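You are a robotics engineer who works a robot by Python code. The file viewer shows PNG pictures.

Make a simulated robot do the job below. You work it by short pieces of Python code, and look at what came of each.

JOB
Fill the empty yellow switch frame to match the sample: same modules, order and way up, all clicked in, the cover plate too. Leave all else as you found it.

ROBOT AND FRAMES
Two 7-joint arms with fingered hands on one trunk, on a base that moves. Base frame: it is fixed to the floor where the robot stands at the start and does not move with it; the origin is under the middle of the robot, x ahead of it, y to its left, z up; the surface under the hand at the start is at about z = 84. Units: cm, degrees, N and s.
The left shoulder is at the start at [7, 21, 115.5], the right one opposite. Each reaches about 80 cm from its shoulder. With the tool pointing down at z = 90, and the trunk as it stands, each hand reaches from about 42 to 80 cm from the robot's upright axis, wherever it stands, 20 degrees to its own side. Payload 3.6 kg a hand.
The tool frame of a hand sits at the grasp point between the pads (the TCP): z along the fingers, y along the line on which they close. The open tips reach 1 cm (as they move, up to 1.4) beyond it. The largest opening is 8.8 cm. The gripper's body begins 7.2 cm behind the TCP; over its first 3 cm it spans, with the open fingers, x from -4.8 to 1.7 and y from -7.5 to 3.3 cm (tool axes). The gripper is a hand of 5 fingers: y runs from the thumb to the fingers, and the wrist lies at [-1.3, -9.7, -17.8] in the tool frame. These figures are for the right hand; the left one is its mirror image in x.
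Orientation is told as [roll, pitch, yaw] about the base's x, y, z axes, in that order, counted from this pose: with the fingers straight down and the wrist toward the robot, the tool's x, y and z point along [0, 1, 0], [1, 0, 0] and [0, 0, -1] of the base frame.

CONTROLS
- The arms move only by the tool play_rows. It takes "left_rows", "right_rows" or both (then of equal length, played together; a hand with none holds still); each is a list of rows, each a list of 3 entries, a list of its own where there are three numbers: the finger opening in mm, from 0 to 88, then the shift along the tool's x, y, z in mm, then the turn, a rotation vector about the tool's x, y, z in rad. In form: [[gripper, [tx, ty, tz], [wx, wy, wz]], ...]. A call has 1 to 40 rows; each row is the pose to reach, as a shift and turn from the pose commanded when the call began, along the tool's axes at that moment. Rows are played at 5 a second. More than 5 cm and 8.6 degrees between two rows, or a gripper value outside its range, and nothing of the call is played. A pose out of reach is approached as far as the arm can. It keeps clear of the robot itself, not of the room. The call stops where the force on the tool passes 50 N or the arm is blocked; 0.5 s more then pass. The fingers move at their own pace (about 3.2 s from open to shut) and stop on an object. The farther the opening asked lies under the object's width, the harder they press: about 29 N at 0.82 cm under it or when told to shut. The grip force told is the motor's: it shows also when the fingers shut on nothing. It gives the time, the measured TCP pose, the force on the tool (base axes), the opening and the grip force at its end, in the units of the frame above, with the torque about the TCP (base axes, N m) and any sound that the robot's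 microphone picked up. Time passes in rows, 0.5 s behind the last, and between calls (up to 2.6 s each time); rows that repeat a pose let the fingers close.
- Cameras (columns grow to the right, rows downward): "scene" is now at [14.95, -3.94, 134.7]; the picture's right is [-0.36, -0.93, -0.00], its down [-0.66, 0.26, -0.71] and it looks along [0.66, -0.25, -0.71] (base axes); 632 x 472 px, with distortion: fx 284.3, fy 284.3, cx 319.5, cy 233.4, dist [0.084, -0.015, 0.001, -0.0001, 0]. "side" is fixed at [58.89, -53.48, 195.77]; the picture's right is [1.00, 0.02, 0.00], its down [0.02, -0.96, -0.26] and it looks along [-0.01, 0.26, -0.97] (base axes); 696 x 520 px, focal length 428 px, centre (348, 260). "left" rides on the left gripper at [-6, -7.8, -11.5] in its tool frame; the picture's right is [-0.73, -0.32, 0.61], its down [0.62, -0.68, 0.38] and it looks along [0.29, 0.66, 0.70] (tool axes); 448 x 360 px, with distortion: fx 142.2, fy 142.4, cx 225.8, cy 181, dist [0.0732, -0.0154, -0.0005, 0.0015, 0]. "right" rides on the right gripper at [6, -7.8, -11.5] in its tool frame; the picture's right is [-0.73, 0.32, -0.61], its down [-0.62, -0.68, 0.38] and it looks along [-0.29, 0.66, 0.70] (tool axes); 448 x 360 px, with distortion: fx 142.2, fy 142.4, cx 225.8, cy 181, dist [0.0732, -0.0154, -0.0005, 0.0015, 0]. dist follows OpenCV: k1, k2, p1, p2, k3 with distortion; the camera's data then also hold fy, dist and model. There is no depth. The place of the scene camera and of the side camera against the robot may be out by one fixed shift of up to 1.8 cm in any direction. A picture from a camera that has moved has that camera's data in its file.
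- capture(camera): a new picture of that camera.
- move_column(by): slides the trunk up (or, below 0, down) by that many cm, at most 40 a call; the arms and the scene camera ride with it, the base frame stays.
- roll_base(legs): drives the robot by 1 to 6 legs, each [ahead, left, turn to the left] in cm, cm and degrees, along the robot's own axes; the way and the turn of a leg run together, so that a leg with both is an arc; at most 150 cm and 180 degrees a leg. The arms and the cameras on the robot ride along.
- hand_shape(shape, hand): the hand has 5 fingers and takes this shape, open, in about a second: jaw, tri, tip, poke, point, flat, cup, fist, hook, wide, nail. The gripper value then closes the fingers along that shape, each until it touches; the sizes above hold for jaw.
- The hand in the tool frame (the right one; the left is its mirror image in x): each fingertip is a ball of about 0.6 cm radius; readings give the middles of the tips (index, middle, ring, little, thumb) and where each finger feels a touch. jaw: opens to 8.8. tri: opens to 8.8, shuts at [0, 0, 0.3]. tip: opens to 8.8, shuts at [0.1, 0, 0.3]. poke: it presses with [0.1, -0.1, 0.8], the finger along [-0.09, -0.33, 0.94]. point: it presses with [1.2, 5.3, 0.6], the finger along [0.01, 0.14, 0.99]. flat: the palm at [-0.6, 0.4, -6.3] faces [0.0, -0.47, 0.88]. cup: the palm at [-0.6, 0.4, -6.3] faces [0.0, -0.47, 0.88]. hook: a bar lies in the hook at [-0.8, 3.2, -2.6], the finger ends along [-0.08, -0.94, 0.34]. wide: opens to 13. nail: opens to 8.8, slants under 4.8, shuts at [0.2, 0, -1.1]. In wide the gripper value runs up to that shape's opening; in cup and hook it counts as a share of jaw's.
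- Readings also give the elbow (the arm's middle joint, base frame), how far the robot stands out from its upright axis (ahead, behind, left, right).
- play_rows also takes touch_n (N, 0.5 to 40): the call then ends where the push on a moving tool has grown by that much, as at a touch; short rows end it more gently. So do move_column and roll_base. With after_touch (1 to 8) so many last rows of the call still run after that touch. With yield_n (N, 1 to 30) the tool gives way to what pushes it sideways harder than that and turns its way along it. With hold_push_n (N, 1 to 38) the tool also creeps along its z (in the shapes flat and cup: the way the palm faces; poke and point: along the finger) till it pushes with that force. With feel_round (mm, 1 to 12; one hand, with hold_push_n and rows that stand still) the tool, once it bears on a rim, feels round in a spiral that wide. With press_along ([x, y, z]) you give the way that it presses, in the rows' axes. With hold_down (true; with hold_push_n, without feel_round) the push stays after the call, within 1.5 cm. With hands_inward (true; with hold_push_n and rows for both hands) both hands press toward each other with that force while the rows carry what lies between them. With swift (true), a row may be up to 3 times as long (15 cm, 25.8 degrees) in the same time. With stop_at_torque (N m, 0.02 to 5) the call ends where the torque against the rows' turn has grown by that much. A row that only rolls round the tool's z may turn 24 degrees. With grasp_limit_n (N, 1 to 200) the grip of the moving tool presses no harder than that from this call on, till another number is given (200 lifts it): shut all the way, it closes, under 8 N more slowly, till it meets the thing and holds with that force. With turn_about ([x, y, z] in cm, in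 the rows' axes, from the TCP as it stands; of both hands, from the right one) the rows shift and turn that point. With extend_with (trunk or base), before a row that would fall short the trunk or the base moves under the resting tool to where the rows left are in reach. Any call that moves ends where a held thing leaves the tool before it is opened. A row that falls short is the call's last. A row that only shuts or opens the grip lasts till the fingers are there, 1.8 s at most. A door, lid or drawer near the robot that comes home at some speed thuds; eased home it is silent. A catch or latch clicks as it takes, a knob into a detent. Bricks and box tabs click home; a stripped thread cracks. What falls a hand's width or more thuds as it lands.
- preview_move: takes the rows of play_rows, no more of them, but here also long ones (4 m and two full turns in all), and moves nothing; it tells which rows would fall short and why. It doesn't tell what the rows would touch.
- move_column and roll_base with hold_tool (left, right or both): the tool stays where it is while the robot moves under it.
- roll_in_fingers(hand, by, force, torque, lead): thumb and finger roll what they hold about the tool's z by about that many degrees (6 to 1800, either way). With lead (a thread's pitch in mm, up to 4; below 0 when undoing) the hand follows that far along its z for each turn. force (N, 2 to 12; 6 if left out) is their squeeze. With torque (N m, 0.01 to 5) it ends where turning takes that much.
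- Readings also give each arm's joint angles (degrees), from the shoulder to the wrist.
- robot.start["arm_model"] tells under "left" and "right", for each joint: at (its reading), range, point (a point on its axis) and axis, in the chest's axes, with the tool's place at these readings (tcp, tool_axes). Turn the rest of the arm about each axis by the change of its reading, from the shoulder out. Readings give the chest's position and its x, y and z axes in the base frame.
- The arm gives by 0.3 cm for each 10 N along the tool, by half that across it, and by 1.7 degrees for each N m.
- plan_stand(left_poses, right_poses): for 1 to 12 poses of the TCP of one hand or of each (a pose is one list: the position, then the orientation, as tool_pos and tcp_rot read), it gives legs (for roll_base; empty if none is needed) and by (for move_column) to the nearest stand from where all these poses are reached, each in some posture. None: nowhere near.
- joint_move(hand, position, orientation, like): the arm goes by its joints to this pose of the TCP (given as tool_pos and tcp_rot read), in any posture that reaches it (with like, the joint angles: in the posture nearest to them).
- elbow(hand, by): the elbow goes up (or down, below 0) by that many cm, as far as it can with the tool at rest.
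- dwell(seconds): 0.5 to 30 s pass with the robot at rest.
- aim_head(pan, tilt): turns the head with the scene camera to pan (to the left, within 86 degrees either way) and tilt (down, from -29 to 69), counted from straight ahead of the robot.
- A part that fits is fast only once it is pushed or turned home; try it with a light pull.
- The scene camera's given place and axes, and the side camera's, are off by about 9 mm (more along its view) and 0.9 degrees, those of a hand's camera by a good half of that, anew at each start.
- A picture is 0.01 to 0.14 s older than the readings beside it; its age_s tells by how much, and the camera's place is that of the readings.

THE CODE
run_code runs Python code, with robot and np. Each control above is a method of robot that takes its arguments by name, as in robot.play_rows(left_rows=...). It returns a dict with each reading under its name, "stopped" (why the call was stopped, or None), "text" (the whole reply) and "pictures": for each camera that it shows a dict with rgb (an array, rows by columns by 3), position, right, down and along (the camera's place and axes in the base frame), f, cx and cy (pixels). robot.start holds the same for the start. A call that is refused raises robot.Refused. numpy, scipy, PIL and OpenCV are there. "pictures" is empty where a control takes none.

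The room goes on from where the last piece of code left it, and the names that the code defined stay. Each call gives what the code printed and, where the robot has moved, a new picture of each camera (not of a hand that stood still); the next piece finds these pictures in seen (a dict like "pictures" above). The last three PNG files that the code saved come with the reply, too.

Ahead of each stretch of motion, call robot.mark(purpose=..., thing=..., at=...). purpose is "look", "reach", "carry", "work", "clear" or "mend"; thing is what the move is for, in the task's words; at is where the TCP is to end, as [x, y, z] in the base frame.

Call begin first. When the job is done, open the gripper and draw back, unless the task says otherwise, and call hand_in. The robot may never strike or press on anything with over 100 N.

Request:
begin()

```text
The code runs in /workdir/runs/start0.
time: 0.0
left_tool_pos: [56.72, -10.67, 117.1]
left_tcp_rot: [0.1, 0.1, 0.0]
left_ft_force: [0.2, -0.6, -0.3]
left_torque: [0.01, -0.02, -0.01]
left_width: 8.77
left_grasp_force: 0.1
left_shape: jaw
left_fingertips: [[-0.51, 4.87, 0.16], [0.94, 5.01, 0.35], [2.25, 5.0, -0.02], [3.56, 4.88, -1.56], [0.0, -4.96, 0.11]]
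left_joint angles: [120.9, -3.1, -97.6, 64.8, -92.5, 80.8, -111.4]
left_elbow: [33.49, 16.56, 130.91]
right_tool_pos: [39.43, -40.88, 98.75]
right_tcp_rot: [0.1, 0.1, 0.1]
right_ft_force: [-0.2, -0.5, 0.2]
right_torque: [0.0, 0.0, 0.04]
right_width: 8.78
right_grasp_force: 0.0
right_shape: jaw
right_fingertips: [[0.5, 4.86, 0.25], [-0.93, 5.0, 0.28], [-2.24, 5.01, 0.0], [-3.68, 4.84, -1.65], [-0.01, -4.99, 0.07]]
right_joint angles: [-1.5, 141.9, -34.3, 129.4, 61.8, -3.0, 68.8]
right_elbow: [9.92, -41.17, 138.35]
trunk travel left (down, up): [-69.1, 24.9]
robot x, y, heading: [-0.03, -0.11, -0.0]
stands out: [63.1, 26.7, 26.7, 49.3]
chest position: [0.22, -0.16, 115.59]
chest axes: [[1.0, 0.0, -0.0024], [0.0, 1.0, 0.0017], [0.0024, -0.0017, 1.0]]
head pan, tilt: [-21.1, 44.9]
at 0 s; pictures: scene, right, left, side
```

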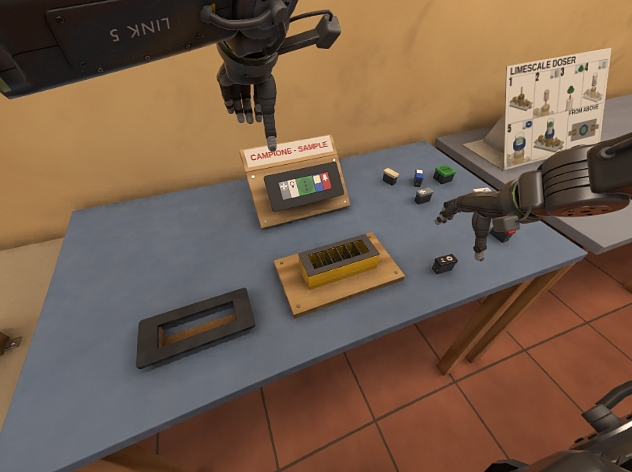

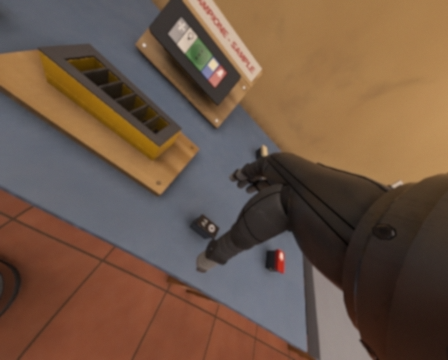

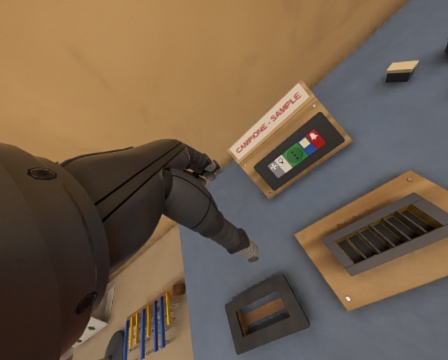

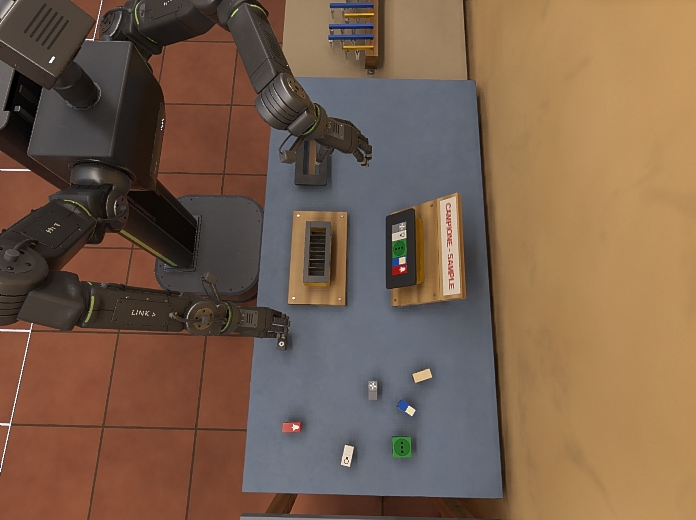

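```python
import cv2, os
from PIL import Image
print(os.getcwd())
S=robot.start
print([k for k in S.keys()])
P=S['pictures']
for k,v in P.items():
    print(k,{a:b for a,b in v.items() if a!='rgb'}, v['rgb'].shape)
def crop(pic,box,scale,name):
    rgb=pic['rgb'] if isinstance(pic,dict) else pic
    x0,y0,x1,y1=box
    im=Image.fromarray(np.asarray(rgb).astype(np.uint8)).crop(box).resize((int((x1-x0)*scale),int((y1-y0)*scale)),Image.BICUBIC)
    im.save(name); return im
crop(P['side'],(270,180,480,320),6,'a.png')
crop(P['side'],(260,320,460,480),6,'b.png')
crop(P['scene'],(230,120,420,320),6,'c.png')
print(S['arm_model'])
```

```text
/workdir/runs/start0
['stopped', 'text', 'time', 'left_tool_pos', 'left_tcp_rot', 'left_ft_force', 'left_torque', 'left_width', 'left_grasp_force', 'left_shape', 'left_fingertips', 'left_joint angles', 'left_elbow', 'right_tool_pos', 'right_tcp_rot', 'right_ft_force', 'right_torque', 'right_width', 'right_grasp_force', 'right_shape', 'right_fingertips', 'right_joint angles', 'right_elbow', 'trunk travel left (down, up)', 'robot x, y, heading', 'stands out', 'chest position', 'chest axes', 'head pan, tilt', 'pictures', 'arm_model']
scene {'position': array([ 14.95,  -3.94, 134.7 ]), 'right': array([-3.60e-01, -9.33e-01, -7.00e-04]), 'down': array([-0.6605,  0.2554, -0.7061]), 'along': array([ 0.6589, -0.2537, -0.7082]), 'f': 284.3, 'cx': 319.5, 'cy': 233.4, 'fy': 284.3, 'dist': array([ 0.084 , -0.015 ,  0.001 , -0.0001,  0.    ]), 'model': 'radial', 'age_s': 0.11} (472, 632, 3)
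right {'position': array([ 31.7 , -34.82, 110.37]), 'right': array([ 0.324 , -0.7263,  0.6061]), 'down': array([-0.6813, -0.6237, -0.3832]), 'along': array([ 0.6564, -0.2888, -0.697 ]), 'f': 142.2, 'cx': 225.8, 'cy': 181.0, 'fy': 142.4, 'dist': array([ 0.0732, -0.0154, -0.0005,  0.0015,  0.    ]), 'model': 'radial', 'age_s': 0.125} (360, 448, 3)
left {'position': array([ 49.03, -16.59, 128.57]), 'right': array([-0.3235, -0.7253, -0.6076]), 'down': array([-0.6821,  0.6239, -0.3815]), 'along': array([ 0.6558,  0.291 , -0.6966]), 'f': 142.2, 'cx': 225.8, 'cy': 181.0, 'fy': 142.4, 'dist': array([ 0.0732, -0.0154, -0.0005,  0.0015,  0.    ]), 'model': 'radial', 'age_s': 0.106} (360, 448, 3)
side {'position': array([ 58.89, -53.48, 195.77]), 'right': array([0.9998, 0.022 , 0.    ]), 'down': array([ 0.0212, -0.9649, -0.2617]), 'along': array([-0.0058,  0.2616, -0.9651]), 'f': 428.3, 'cx': 348.0, 'cy': 260.0, 'age_s': 0.11} (520, 696, 3)
{'left': {'at': [120.93, -3.11, -97.56, 64.85, -92.51, 80.85, -111.41], 'range': [[-66.0, 170.0], [-23.0, 147.0], [-147.0, 147.0], [2.0, 144.0], [-164.0, 164.0], [-81.0, 81.0], [-172.0, 172.0]], 'point': [[6.72, 14.43, 0.01], [6.72, 21.22, 0.0], [14.6, 20.73, 4.74], [33.03, 16.7, 15.4], [38.83, 9.22, 17.8], [46.42, -8.97, 19.65], [49.74, -8.98, 15.27]], 'axis': [[0.0, -1.0, 0.0017], [-0.516, 0.0014, 0.8566], [-0.8553, 0.0534, -0.5153], [0.5176, 0.13, -0.8457], [-0.3833, 0.9189, -0.0933], [0.7416, 0.3664, 0.562], [-0.6046, 0.0018, 0.7966]], 'slides': [False, False, False, False, False, False, False], 'tcp': [56.17, -10.27, 1.9], 'tool_axes': [[-0.0001, 1.0, -0.0023], [1.0, 0.0001, 0.0035], [0.0035, -0.0023, -1.0]]}, 'right': {'at': [-1.53, 141.92, -34.32, 129.44, 61.76, -2.98, 68.84], 'range': [[-66.0, 170.0], [-23.0, 147.0], [-147.0, 147.0], [2.0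, 144.0], [-164.0, 164.0], [-81.0, 81.0], [-172.0, 172.0]], 'point': [[6.72, -14.04, 0.05], [6.72, -20.84, 0.07], [6.9, -26.5, 7.32], [9.69, -41.01, 23.17], [17.01, -42.77, 16.95], [29.27, -41.82, 1.43], [32.6, -41.83, -2.95]], 'axis': [[0.0, -1.0, 0.0017], [-0.9997, 0.0, 0.0244], [0.0192, -0.6155, 0.7879], [0.576, 0.6509, 0.4944], [0.6189, 0.0478, -0.784], [0.743, -0.3594, 0.5646], [0.6048, -0.0008, -0.7964]], 'slides': [False, False, False, False, False, False, False], 'tcp': [39.03, -40.58, -16.32], 'tool_axes': [[-0.0009, 1.0, -0.0016], [1.0, 0.0009, 0.0038], [0.0038, -0.0016, -1.0]]}}
at 0 s; pictures: a.png, b.png, c.png
```

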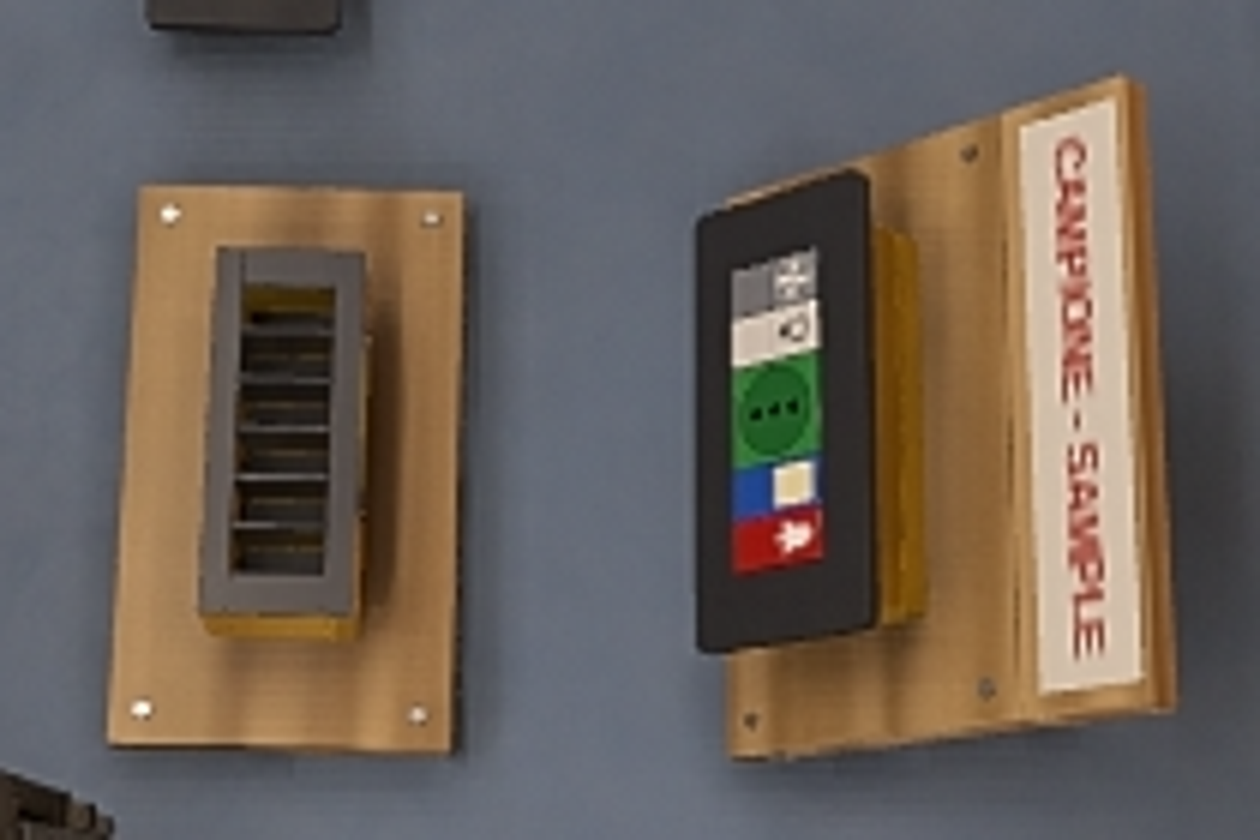

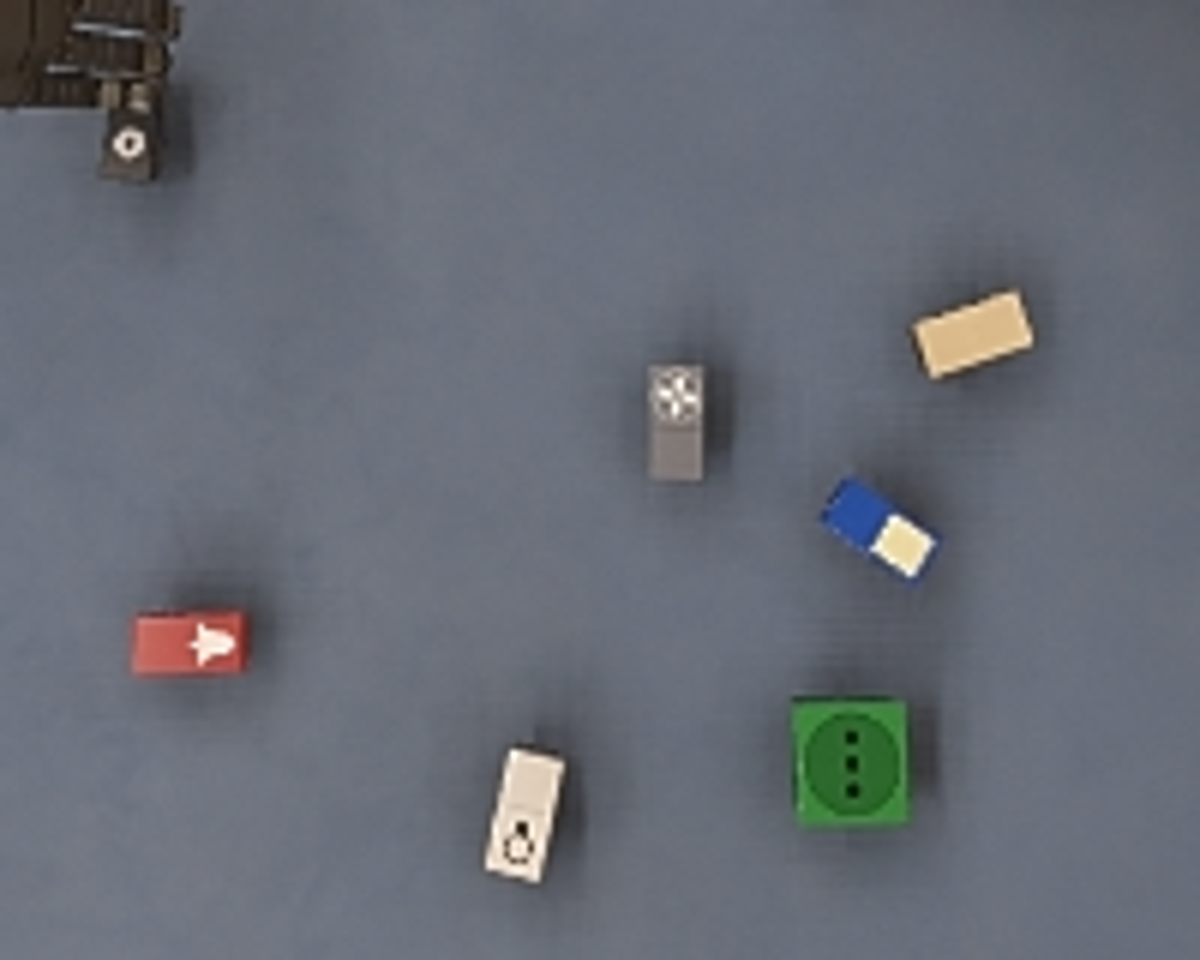

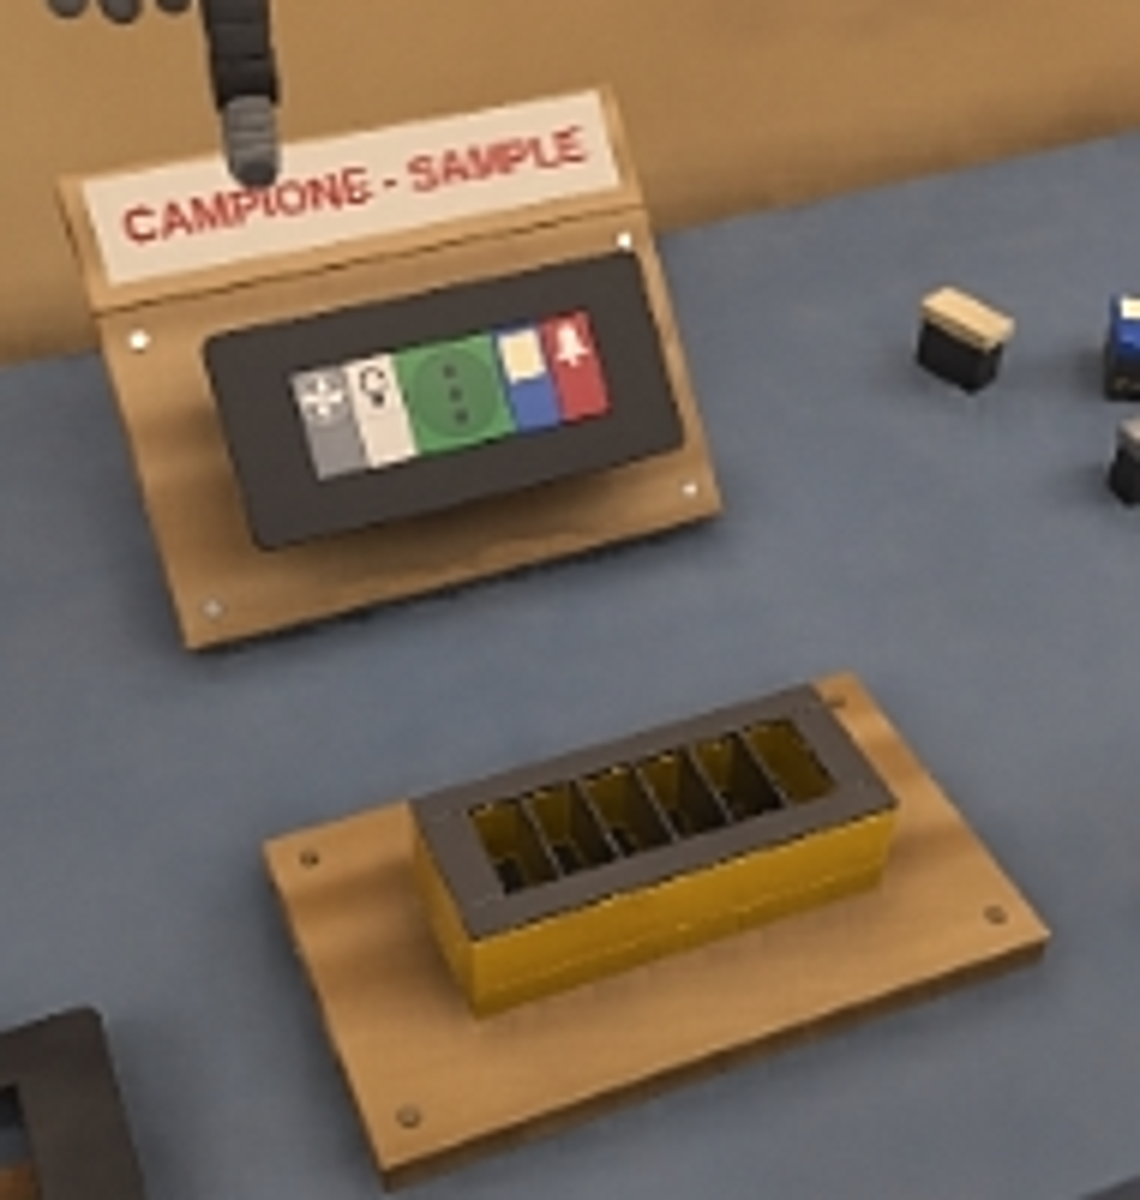

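```python
def cap(cam,n=6):
    acc=None
    for i in range(n):
        r=robot.capture(camera=cam)
        p=r['pictures'][cam]
        a=np.asarray(p['rgb']).astype(float)
        acc=a if acc is None else acc+a
    p=dict(p); p['rgb']=np.clip(acc/n,0,255).astype(np.uint8); p['f32']=acc/n
    return p
import time
t=time.time()
C0={c:cap(c) for c in ['scene','side','left','right']}
print(time.time()-t)
r=robot.capture(camera='scene'); print(r['text'])
crop(C0['scene'],(360,140,540,300),7,'a.png')
crop(C0['right'],(0,0,280,240),5,'b.png')
crop(C0['left'],(200,50,448,360),4,'c.png')
```

```text
10.377914428710938
taken
at 0 s; pictures: a.png, b.png, c.png
```

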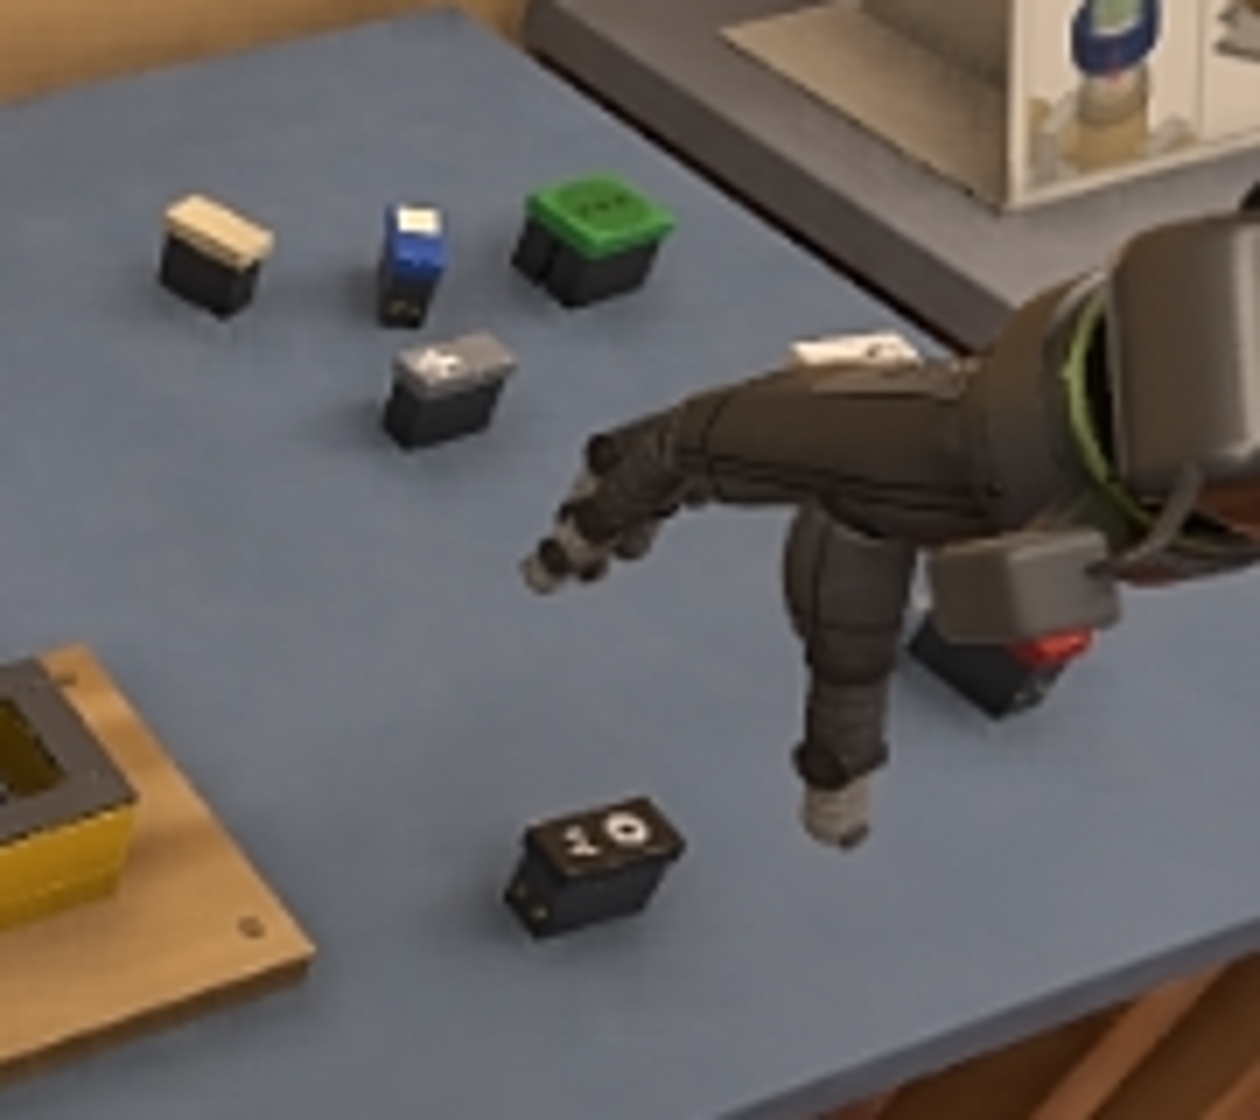

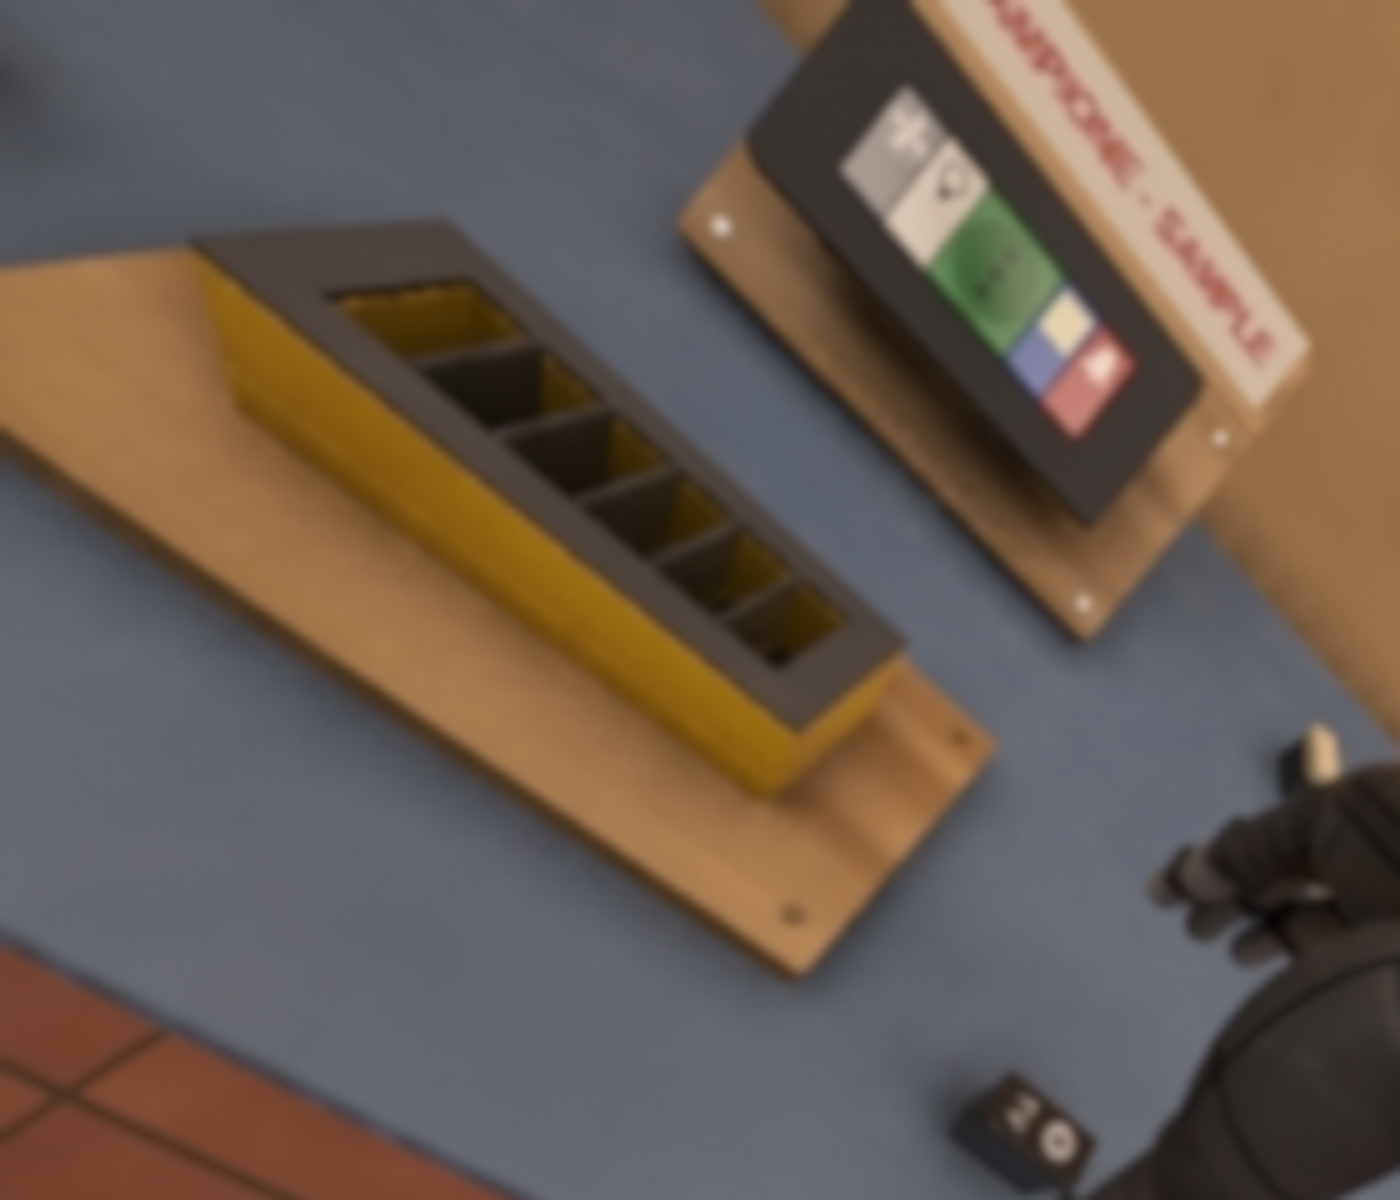

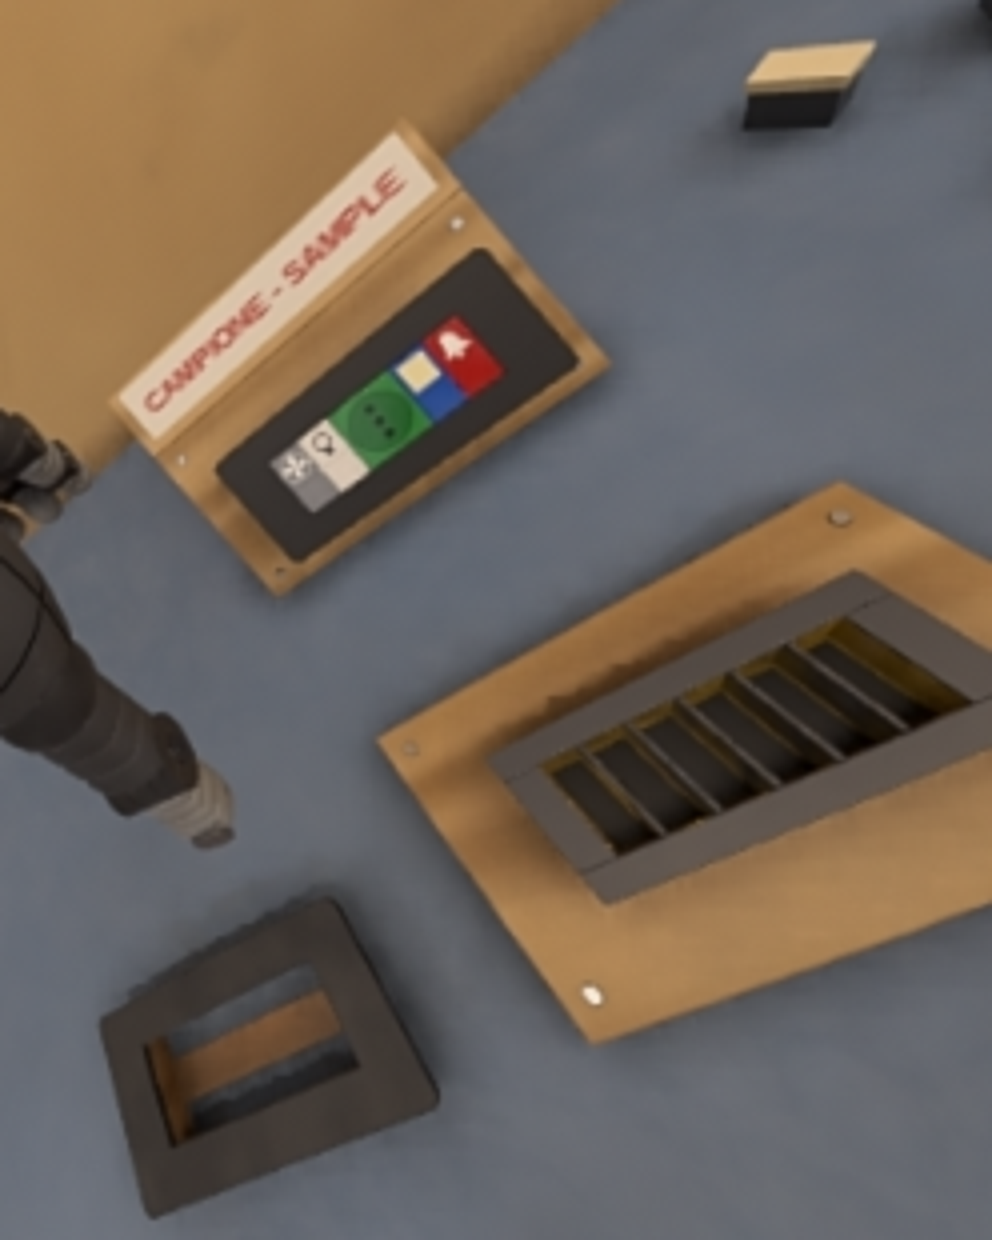

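```python
from PIL import ImageDraw
from scipy.spatial.transform import Rotation as Rot
from scipy.optimize import least_squares
def camR(p):
    R=np.array([p['right'],p['down'],p['along']],float).T
    U,_,Vt=np.linalg.svd(R); return U@Vt
def Kd(p):
    return p['f'],p.get('fy',p['f']),p['cx'],p['cy'],np.array(p.get('dist',np.zeros(5)),float)
def proj_c(p,Xc):
    fx,fy,cx,cy,d=Kd(p)
    Xc=np.atleast_2d(Xc); x=Xc[:,0]/Xc[:,2]; y=Xc[:,1]/Xc[:,2]
    r2=x*x+y*y; k=1+d[0]*r2+d[1]*r2**2+d[4]*r2**3
    xd=x*k+2*d[2]*x*y+d[3]*(r2+2*x*x); yd=y*k+d[2]*(r2+2*y*y)+2*d[3]*x*y
    return np.stack([fx*xd+cx,fy*yd+cy],1)
def proj(p,X):
    R=p.get('R'); 
    if R is None: R=camR(p)
    return proj_c(p,(np.atleast_2d(X)-np.array(p['position']))@R)
def ray(p,uv):
    fx,fy,cx,cy,d=Kd(p)
    R=p.get('R'); 
    if R is None: R=camR(p)
    xy=np.array([(uv[0]-cx)/fx,(uv[1]-cy)/fy])
    s=least_squares(lambda q:(proj_c(p,[q[0],q[1],1])[0]-np.array(uv)),xy*0.95)
    v=R@np.array([s.x[0],s.x[1],1]); return v/np.linalg.norm(v)
def onz(p,uv,z):
    v=ray(p,uv); o=np.array(p['position']); return o+v*(z-o[2])/v[2]
def tri(obs):
    A=np.zeros((3,3));b=np.zeros(3)
    for p,uv in obs:
        v=ray(p,uv); M=np.eye(3)-np.outer(v,v); A+=M; b+=M@np.array(p['position'])
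    X=np.linalg.solve(A,b)
    return X,[np.round(proj(p,X)[0]-uv,1) for p,uv in obs]
def gcrop(pic,box,scale,name,step=10,gamma=1.0,pts=None,lines=None):
    # pixel coordinate convention: centre of pixel i is at coordinate i
    rgb=np.asarray(pic['rgb']).astype(float)
    rgb=(255*(rgb/255)**gamma).clip(0,255).astype(np.uint8)
    x0,y0,x1,y1=box
    im=Image.fromarray(rgb).crop(box).resize((int((x1-x0)*scale),int((y1-y0)*scale)),Image.BICUBIC)
    d=ImageDraw.Draw(im)
    T=lambda u,v:((u-x0+0.5)*scale,(v-y0+0.5)*scale)
    if step:
        for u in range((x0//step+1)*step,x1,step):
            a=T(u,0)[0]; d.line([a,0,a,8],fill=(255,255,0)); d.text((a+2,8),str(u),fill=(255,255,0))
        for v in range((y0//step+1)*step,y1,step):
            a=T(0,v)[1]; d.line([0,a,8,a],fill=(255,255,0)); d.text((10,a-5),str(v),fill=(255,255,0))
    if pts is not None:
        for u,v in pts:
            a,b=T(u,v); d.line([a-4,b,a+4,b],fill=(255,0,255)); d.line([a,b-4,a,b+4],fill=(255,0,255))
    if lines is not None:
        for L in lines:
            d.line([T(u,v) for u,v in L],fill=(0,255,255))
    im.save(name); return im
def unc(box,scale,pts):
    return [ (x/scale+box[0]-0.5, y/scale+box[1]-0.5) for x,y in pts]
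gcrop(C0['scene'],(265,222,415,322),9,'a.png',gamma=0.7)
gcrop(C0['side'],(275,200,365,315),10,'b.png',gamma=0.7)
gcrop(C0['scene'],(125,275,265,380),9,'c.png',gamma=0.6)
```

```text
at 0 s; pictures: a.png, b.png, c.png
```

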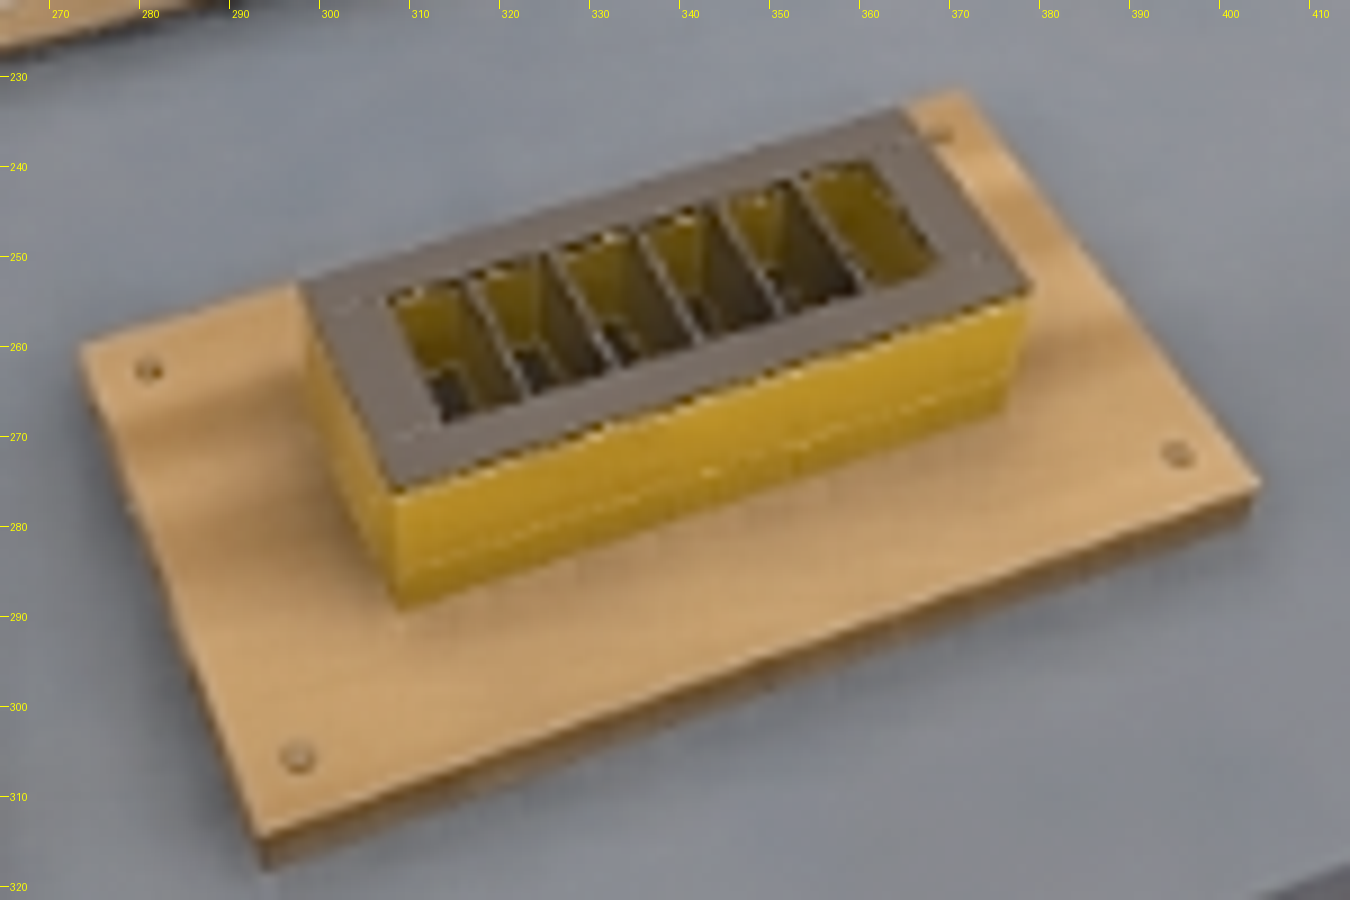

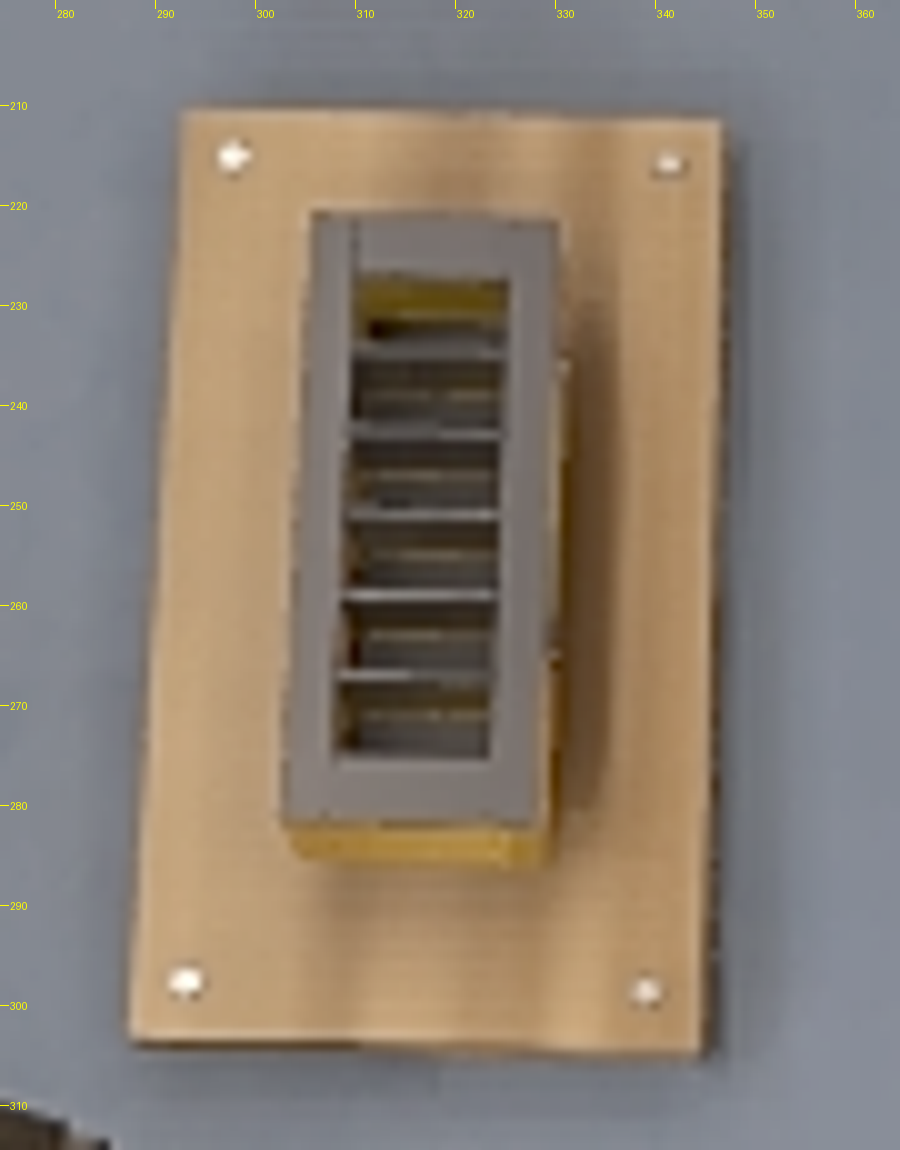

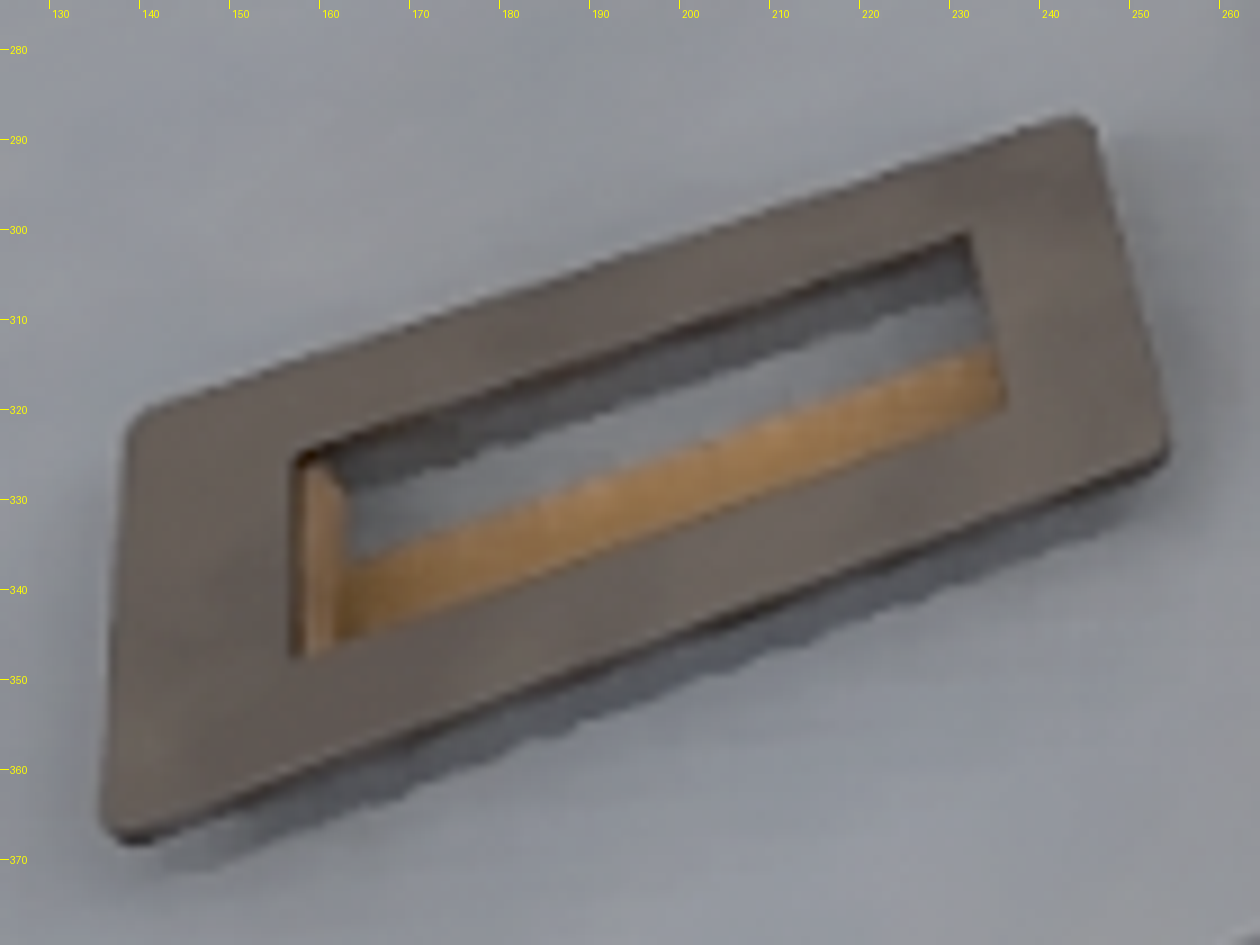

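```python
gcrop(C0['right'],(0,20,210,205),6,'a.png',gamma=0.7)
gcrop(C0['left'],(285,160,448,320),8,'b.png',gamma=0.7)
gcrop(C0['left'],(215,262,325,360),10,'c.png',gamma=0.6)
```

```text
at 0 s; pictures: a.png, b.png, c.png
```

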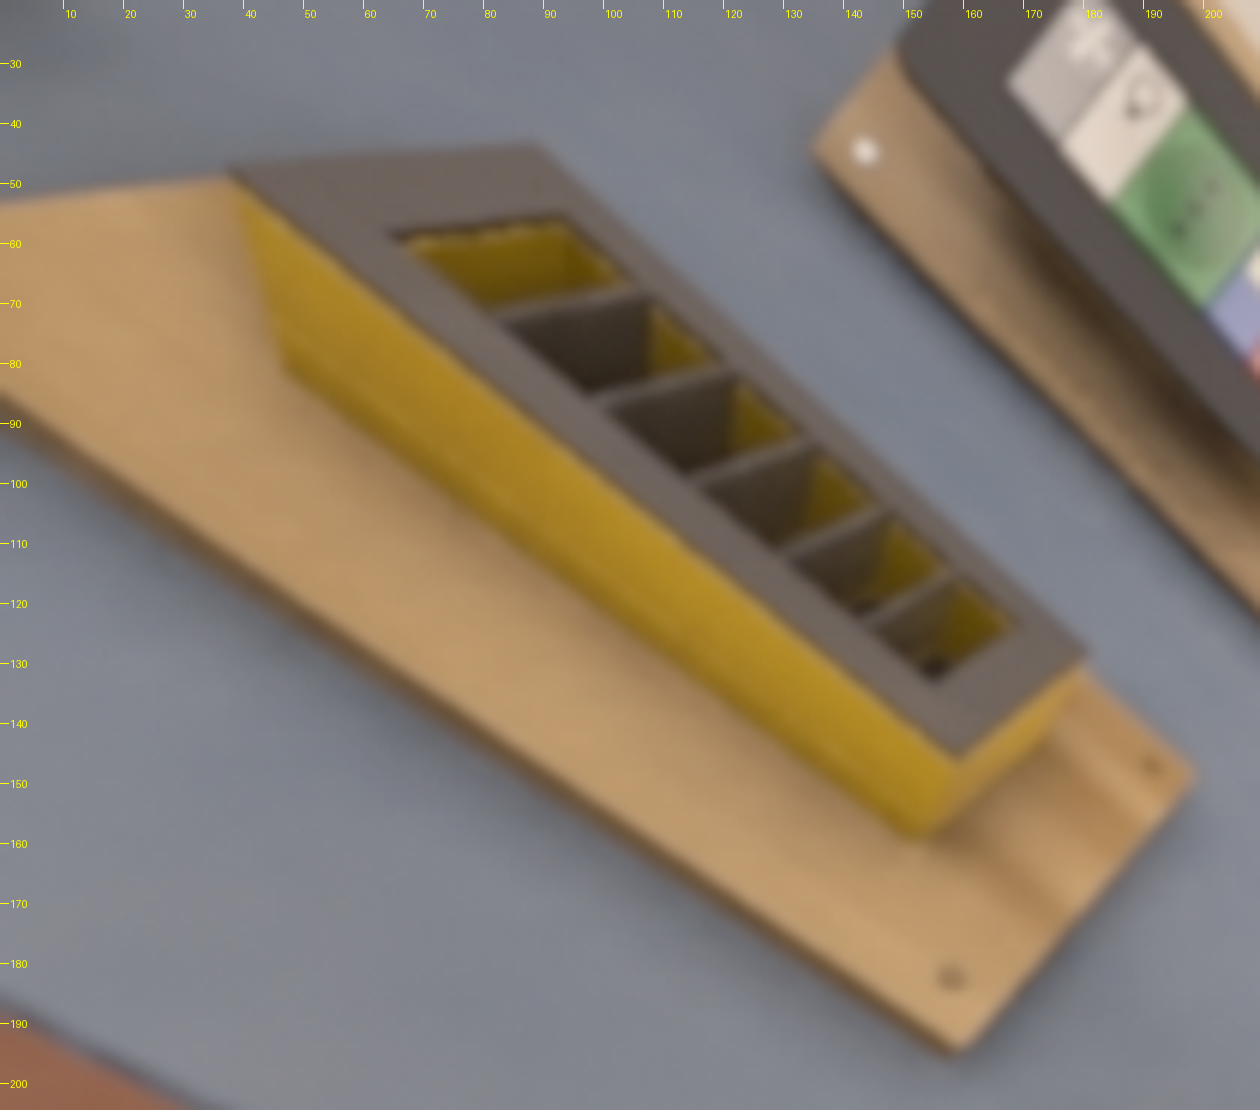

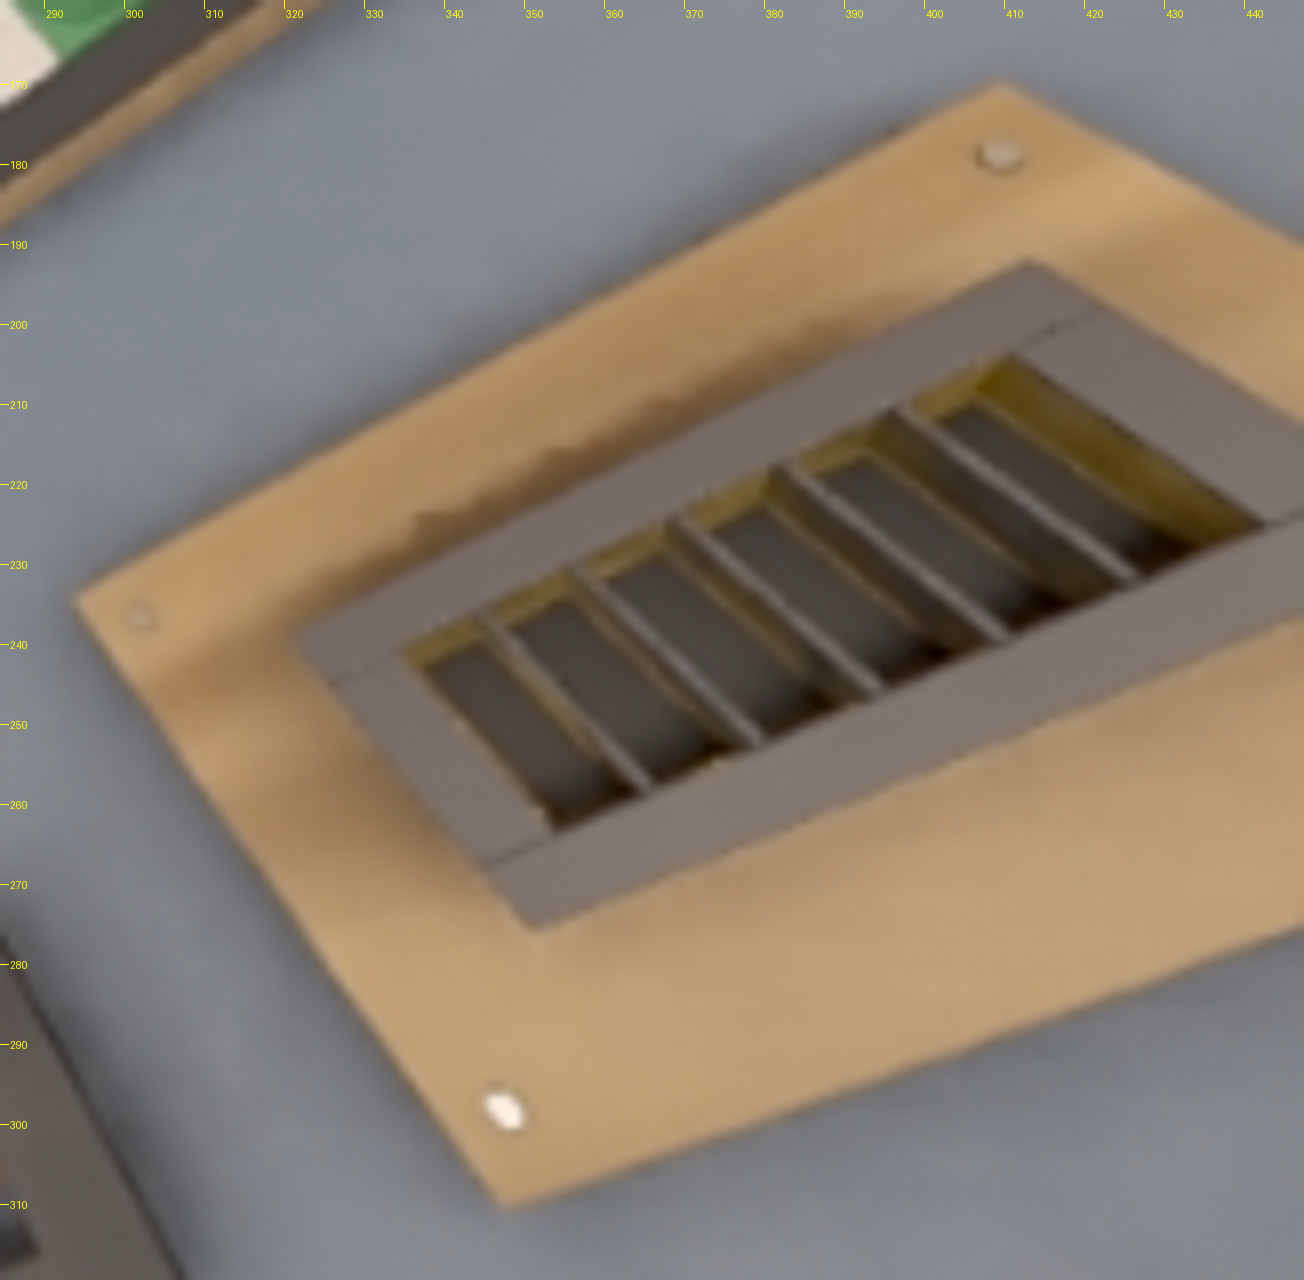

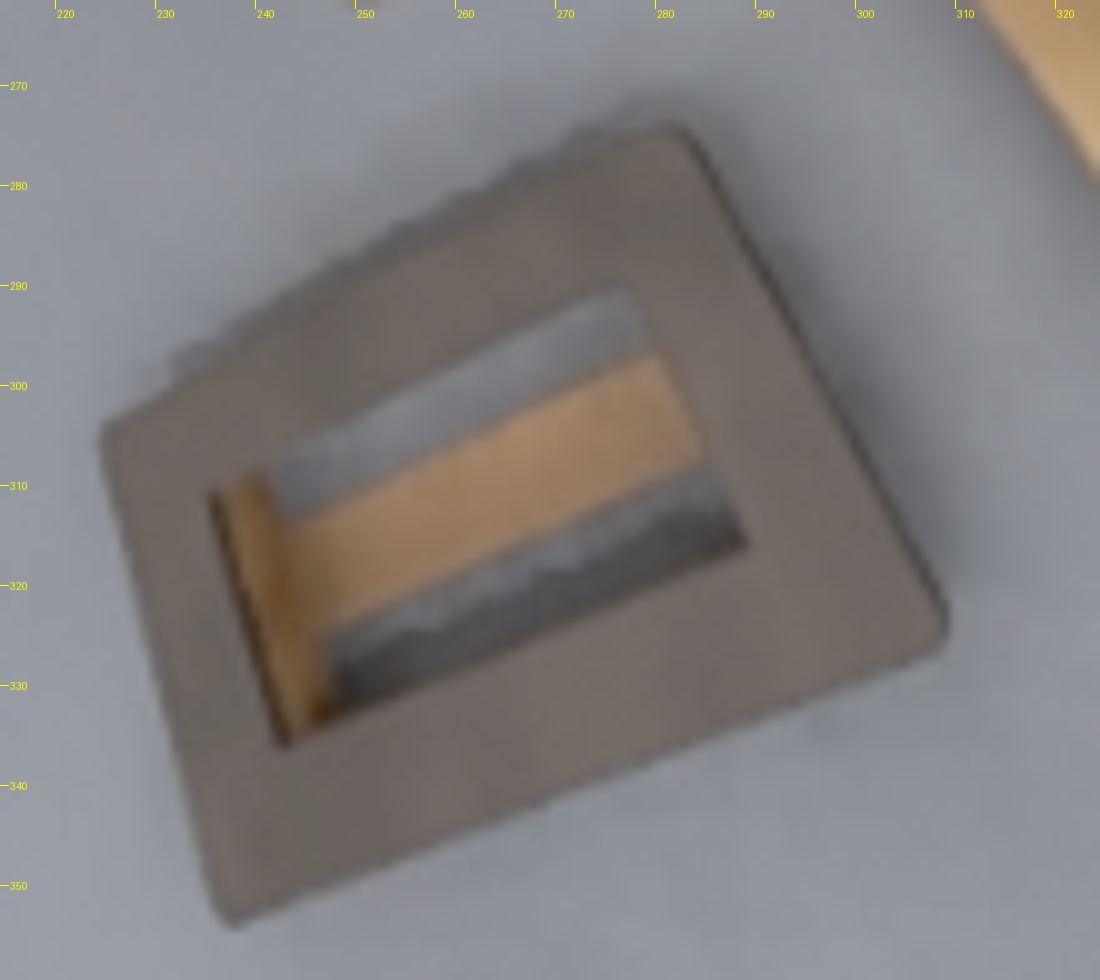

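```python
gcrop(C0['right'],(125,0,300,285),4,'a.png',gamma=0.8)
gcrop(C0['left'],(220,50,448,205),6,'b.png',gamma=0.8)
gcrop(C0['side'],(270,355,450,475),8,'c.png',gamma=0.8)
```

```text
at 0 s; pictures: a.png, b.png, c.png
```

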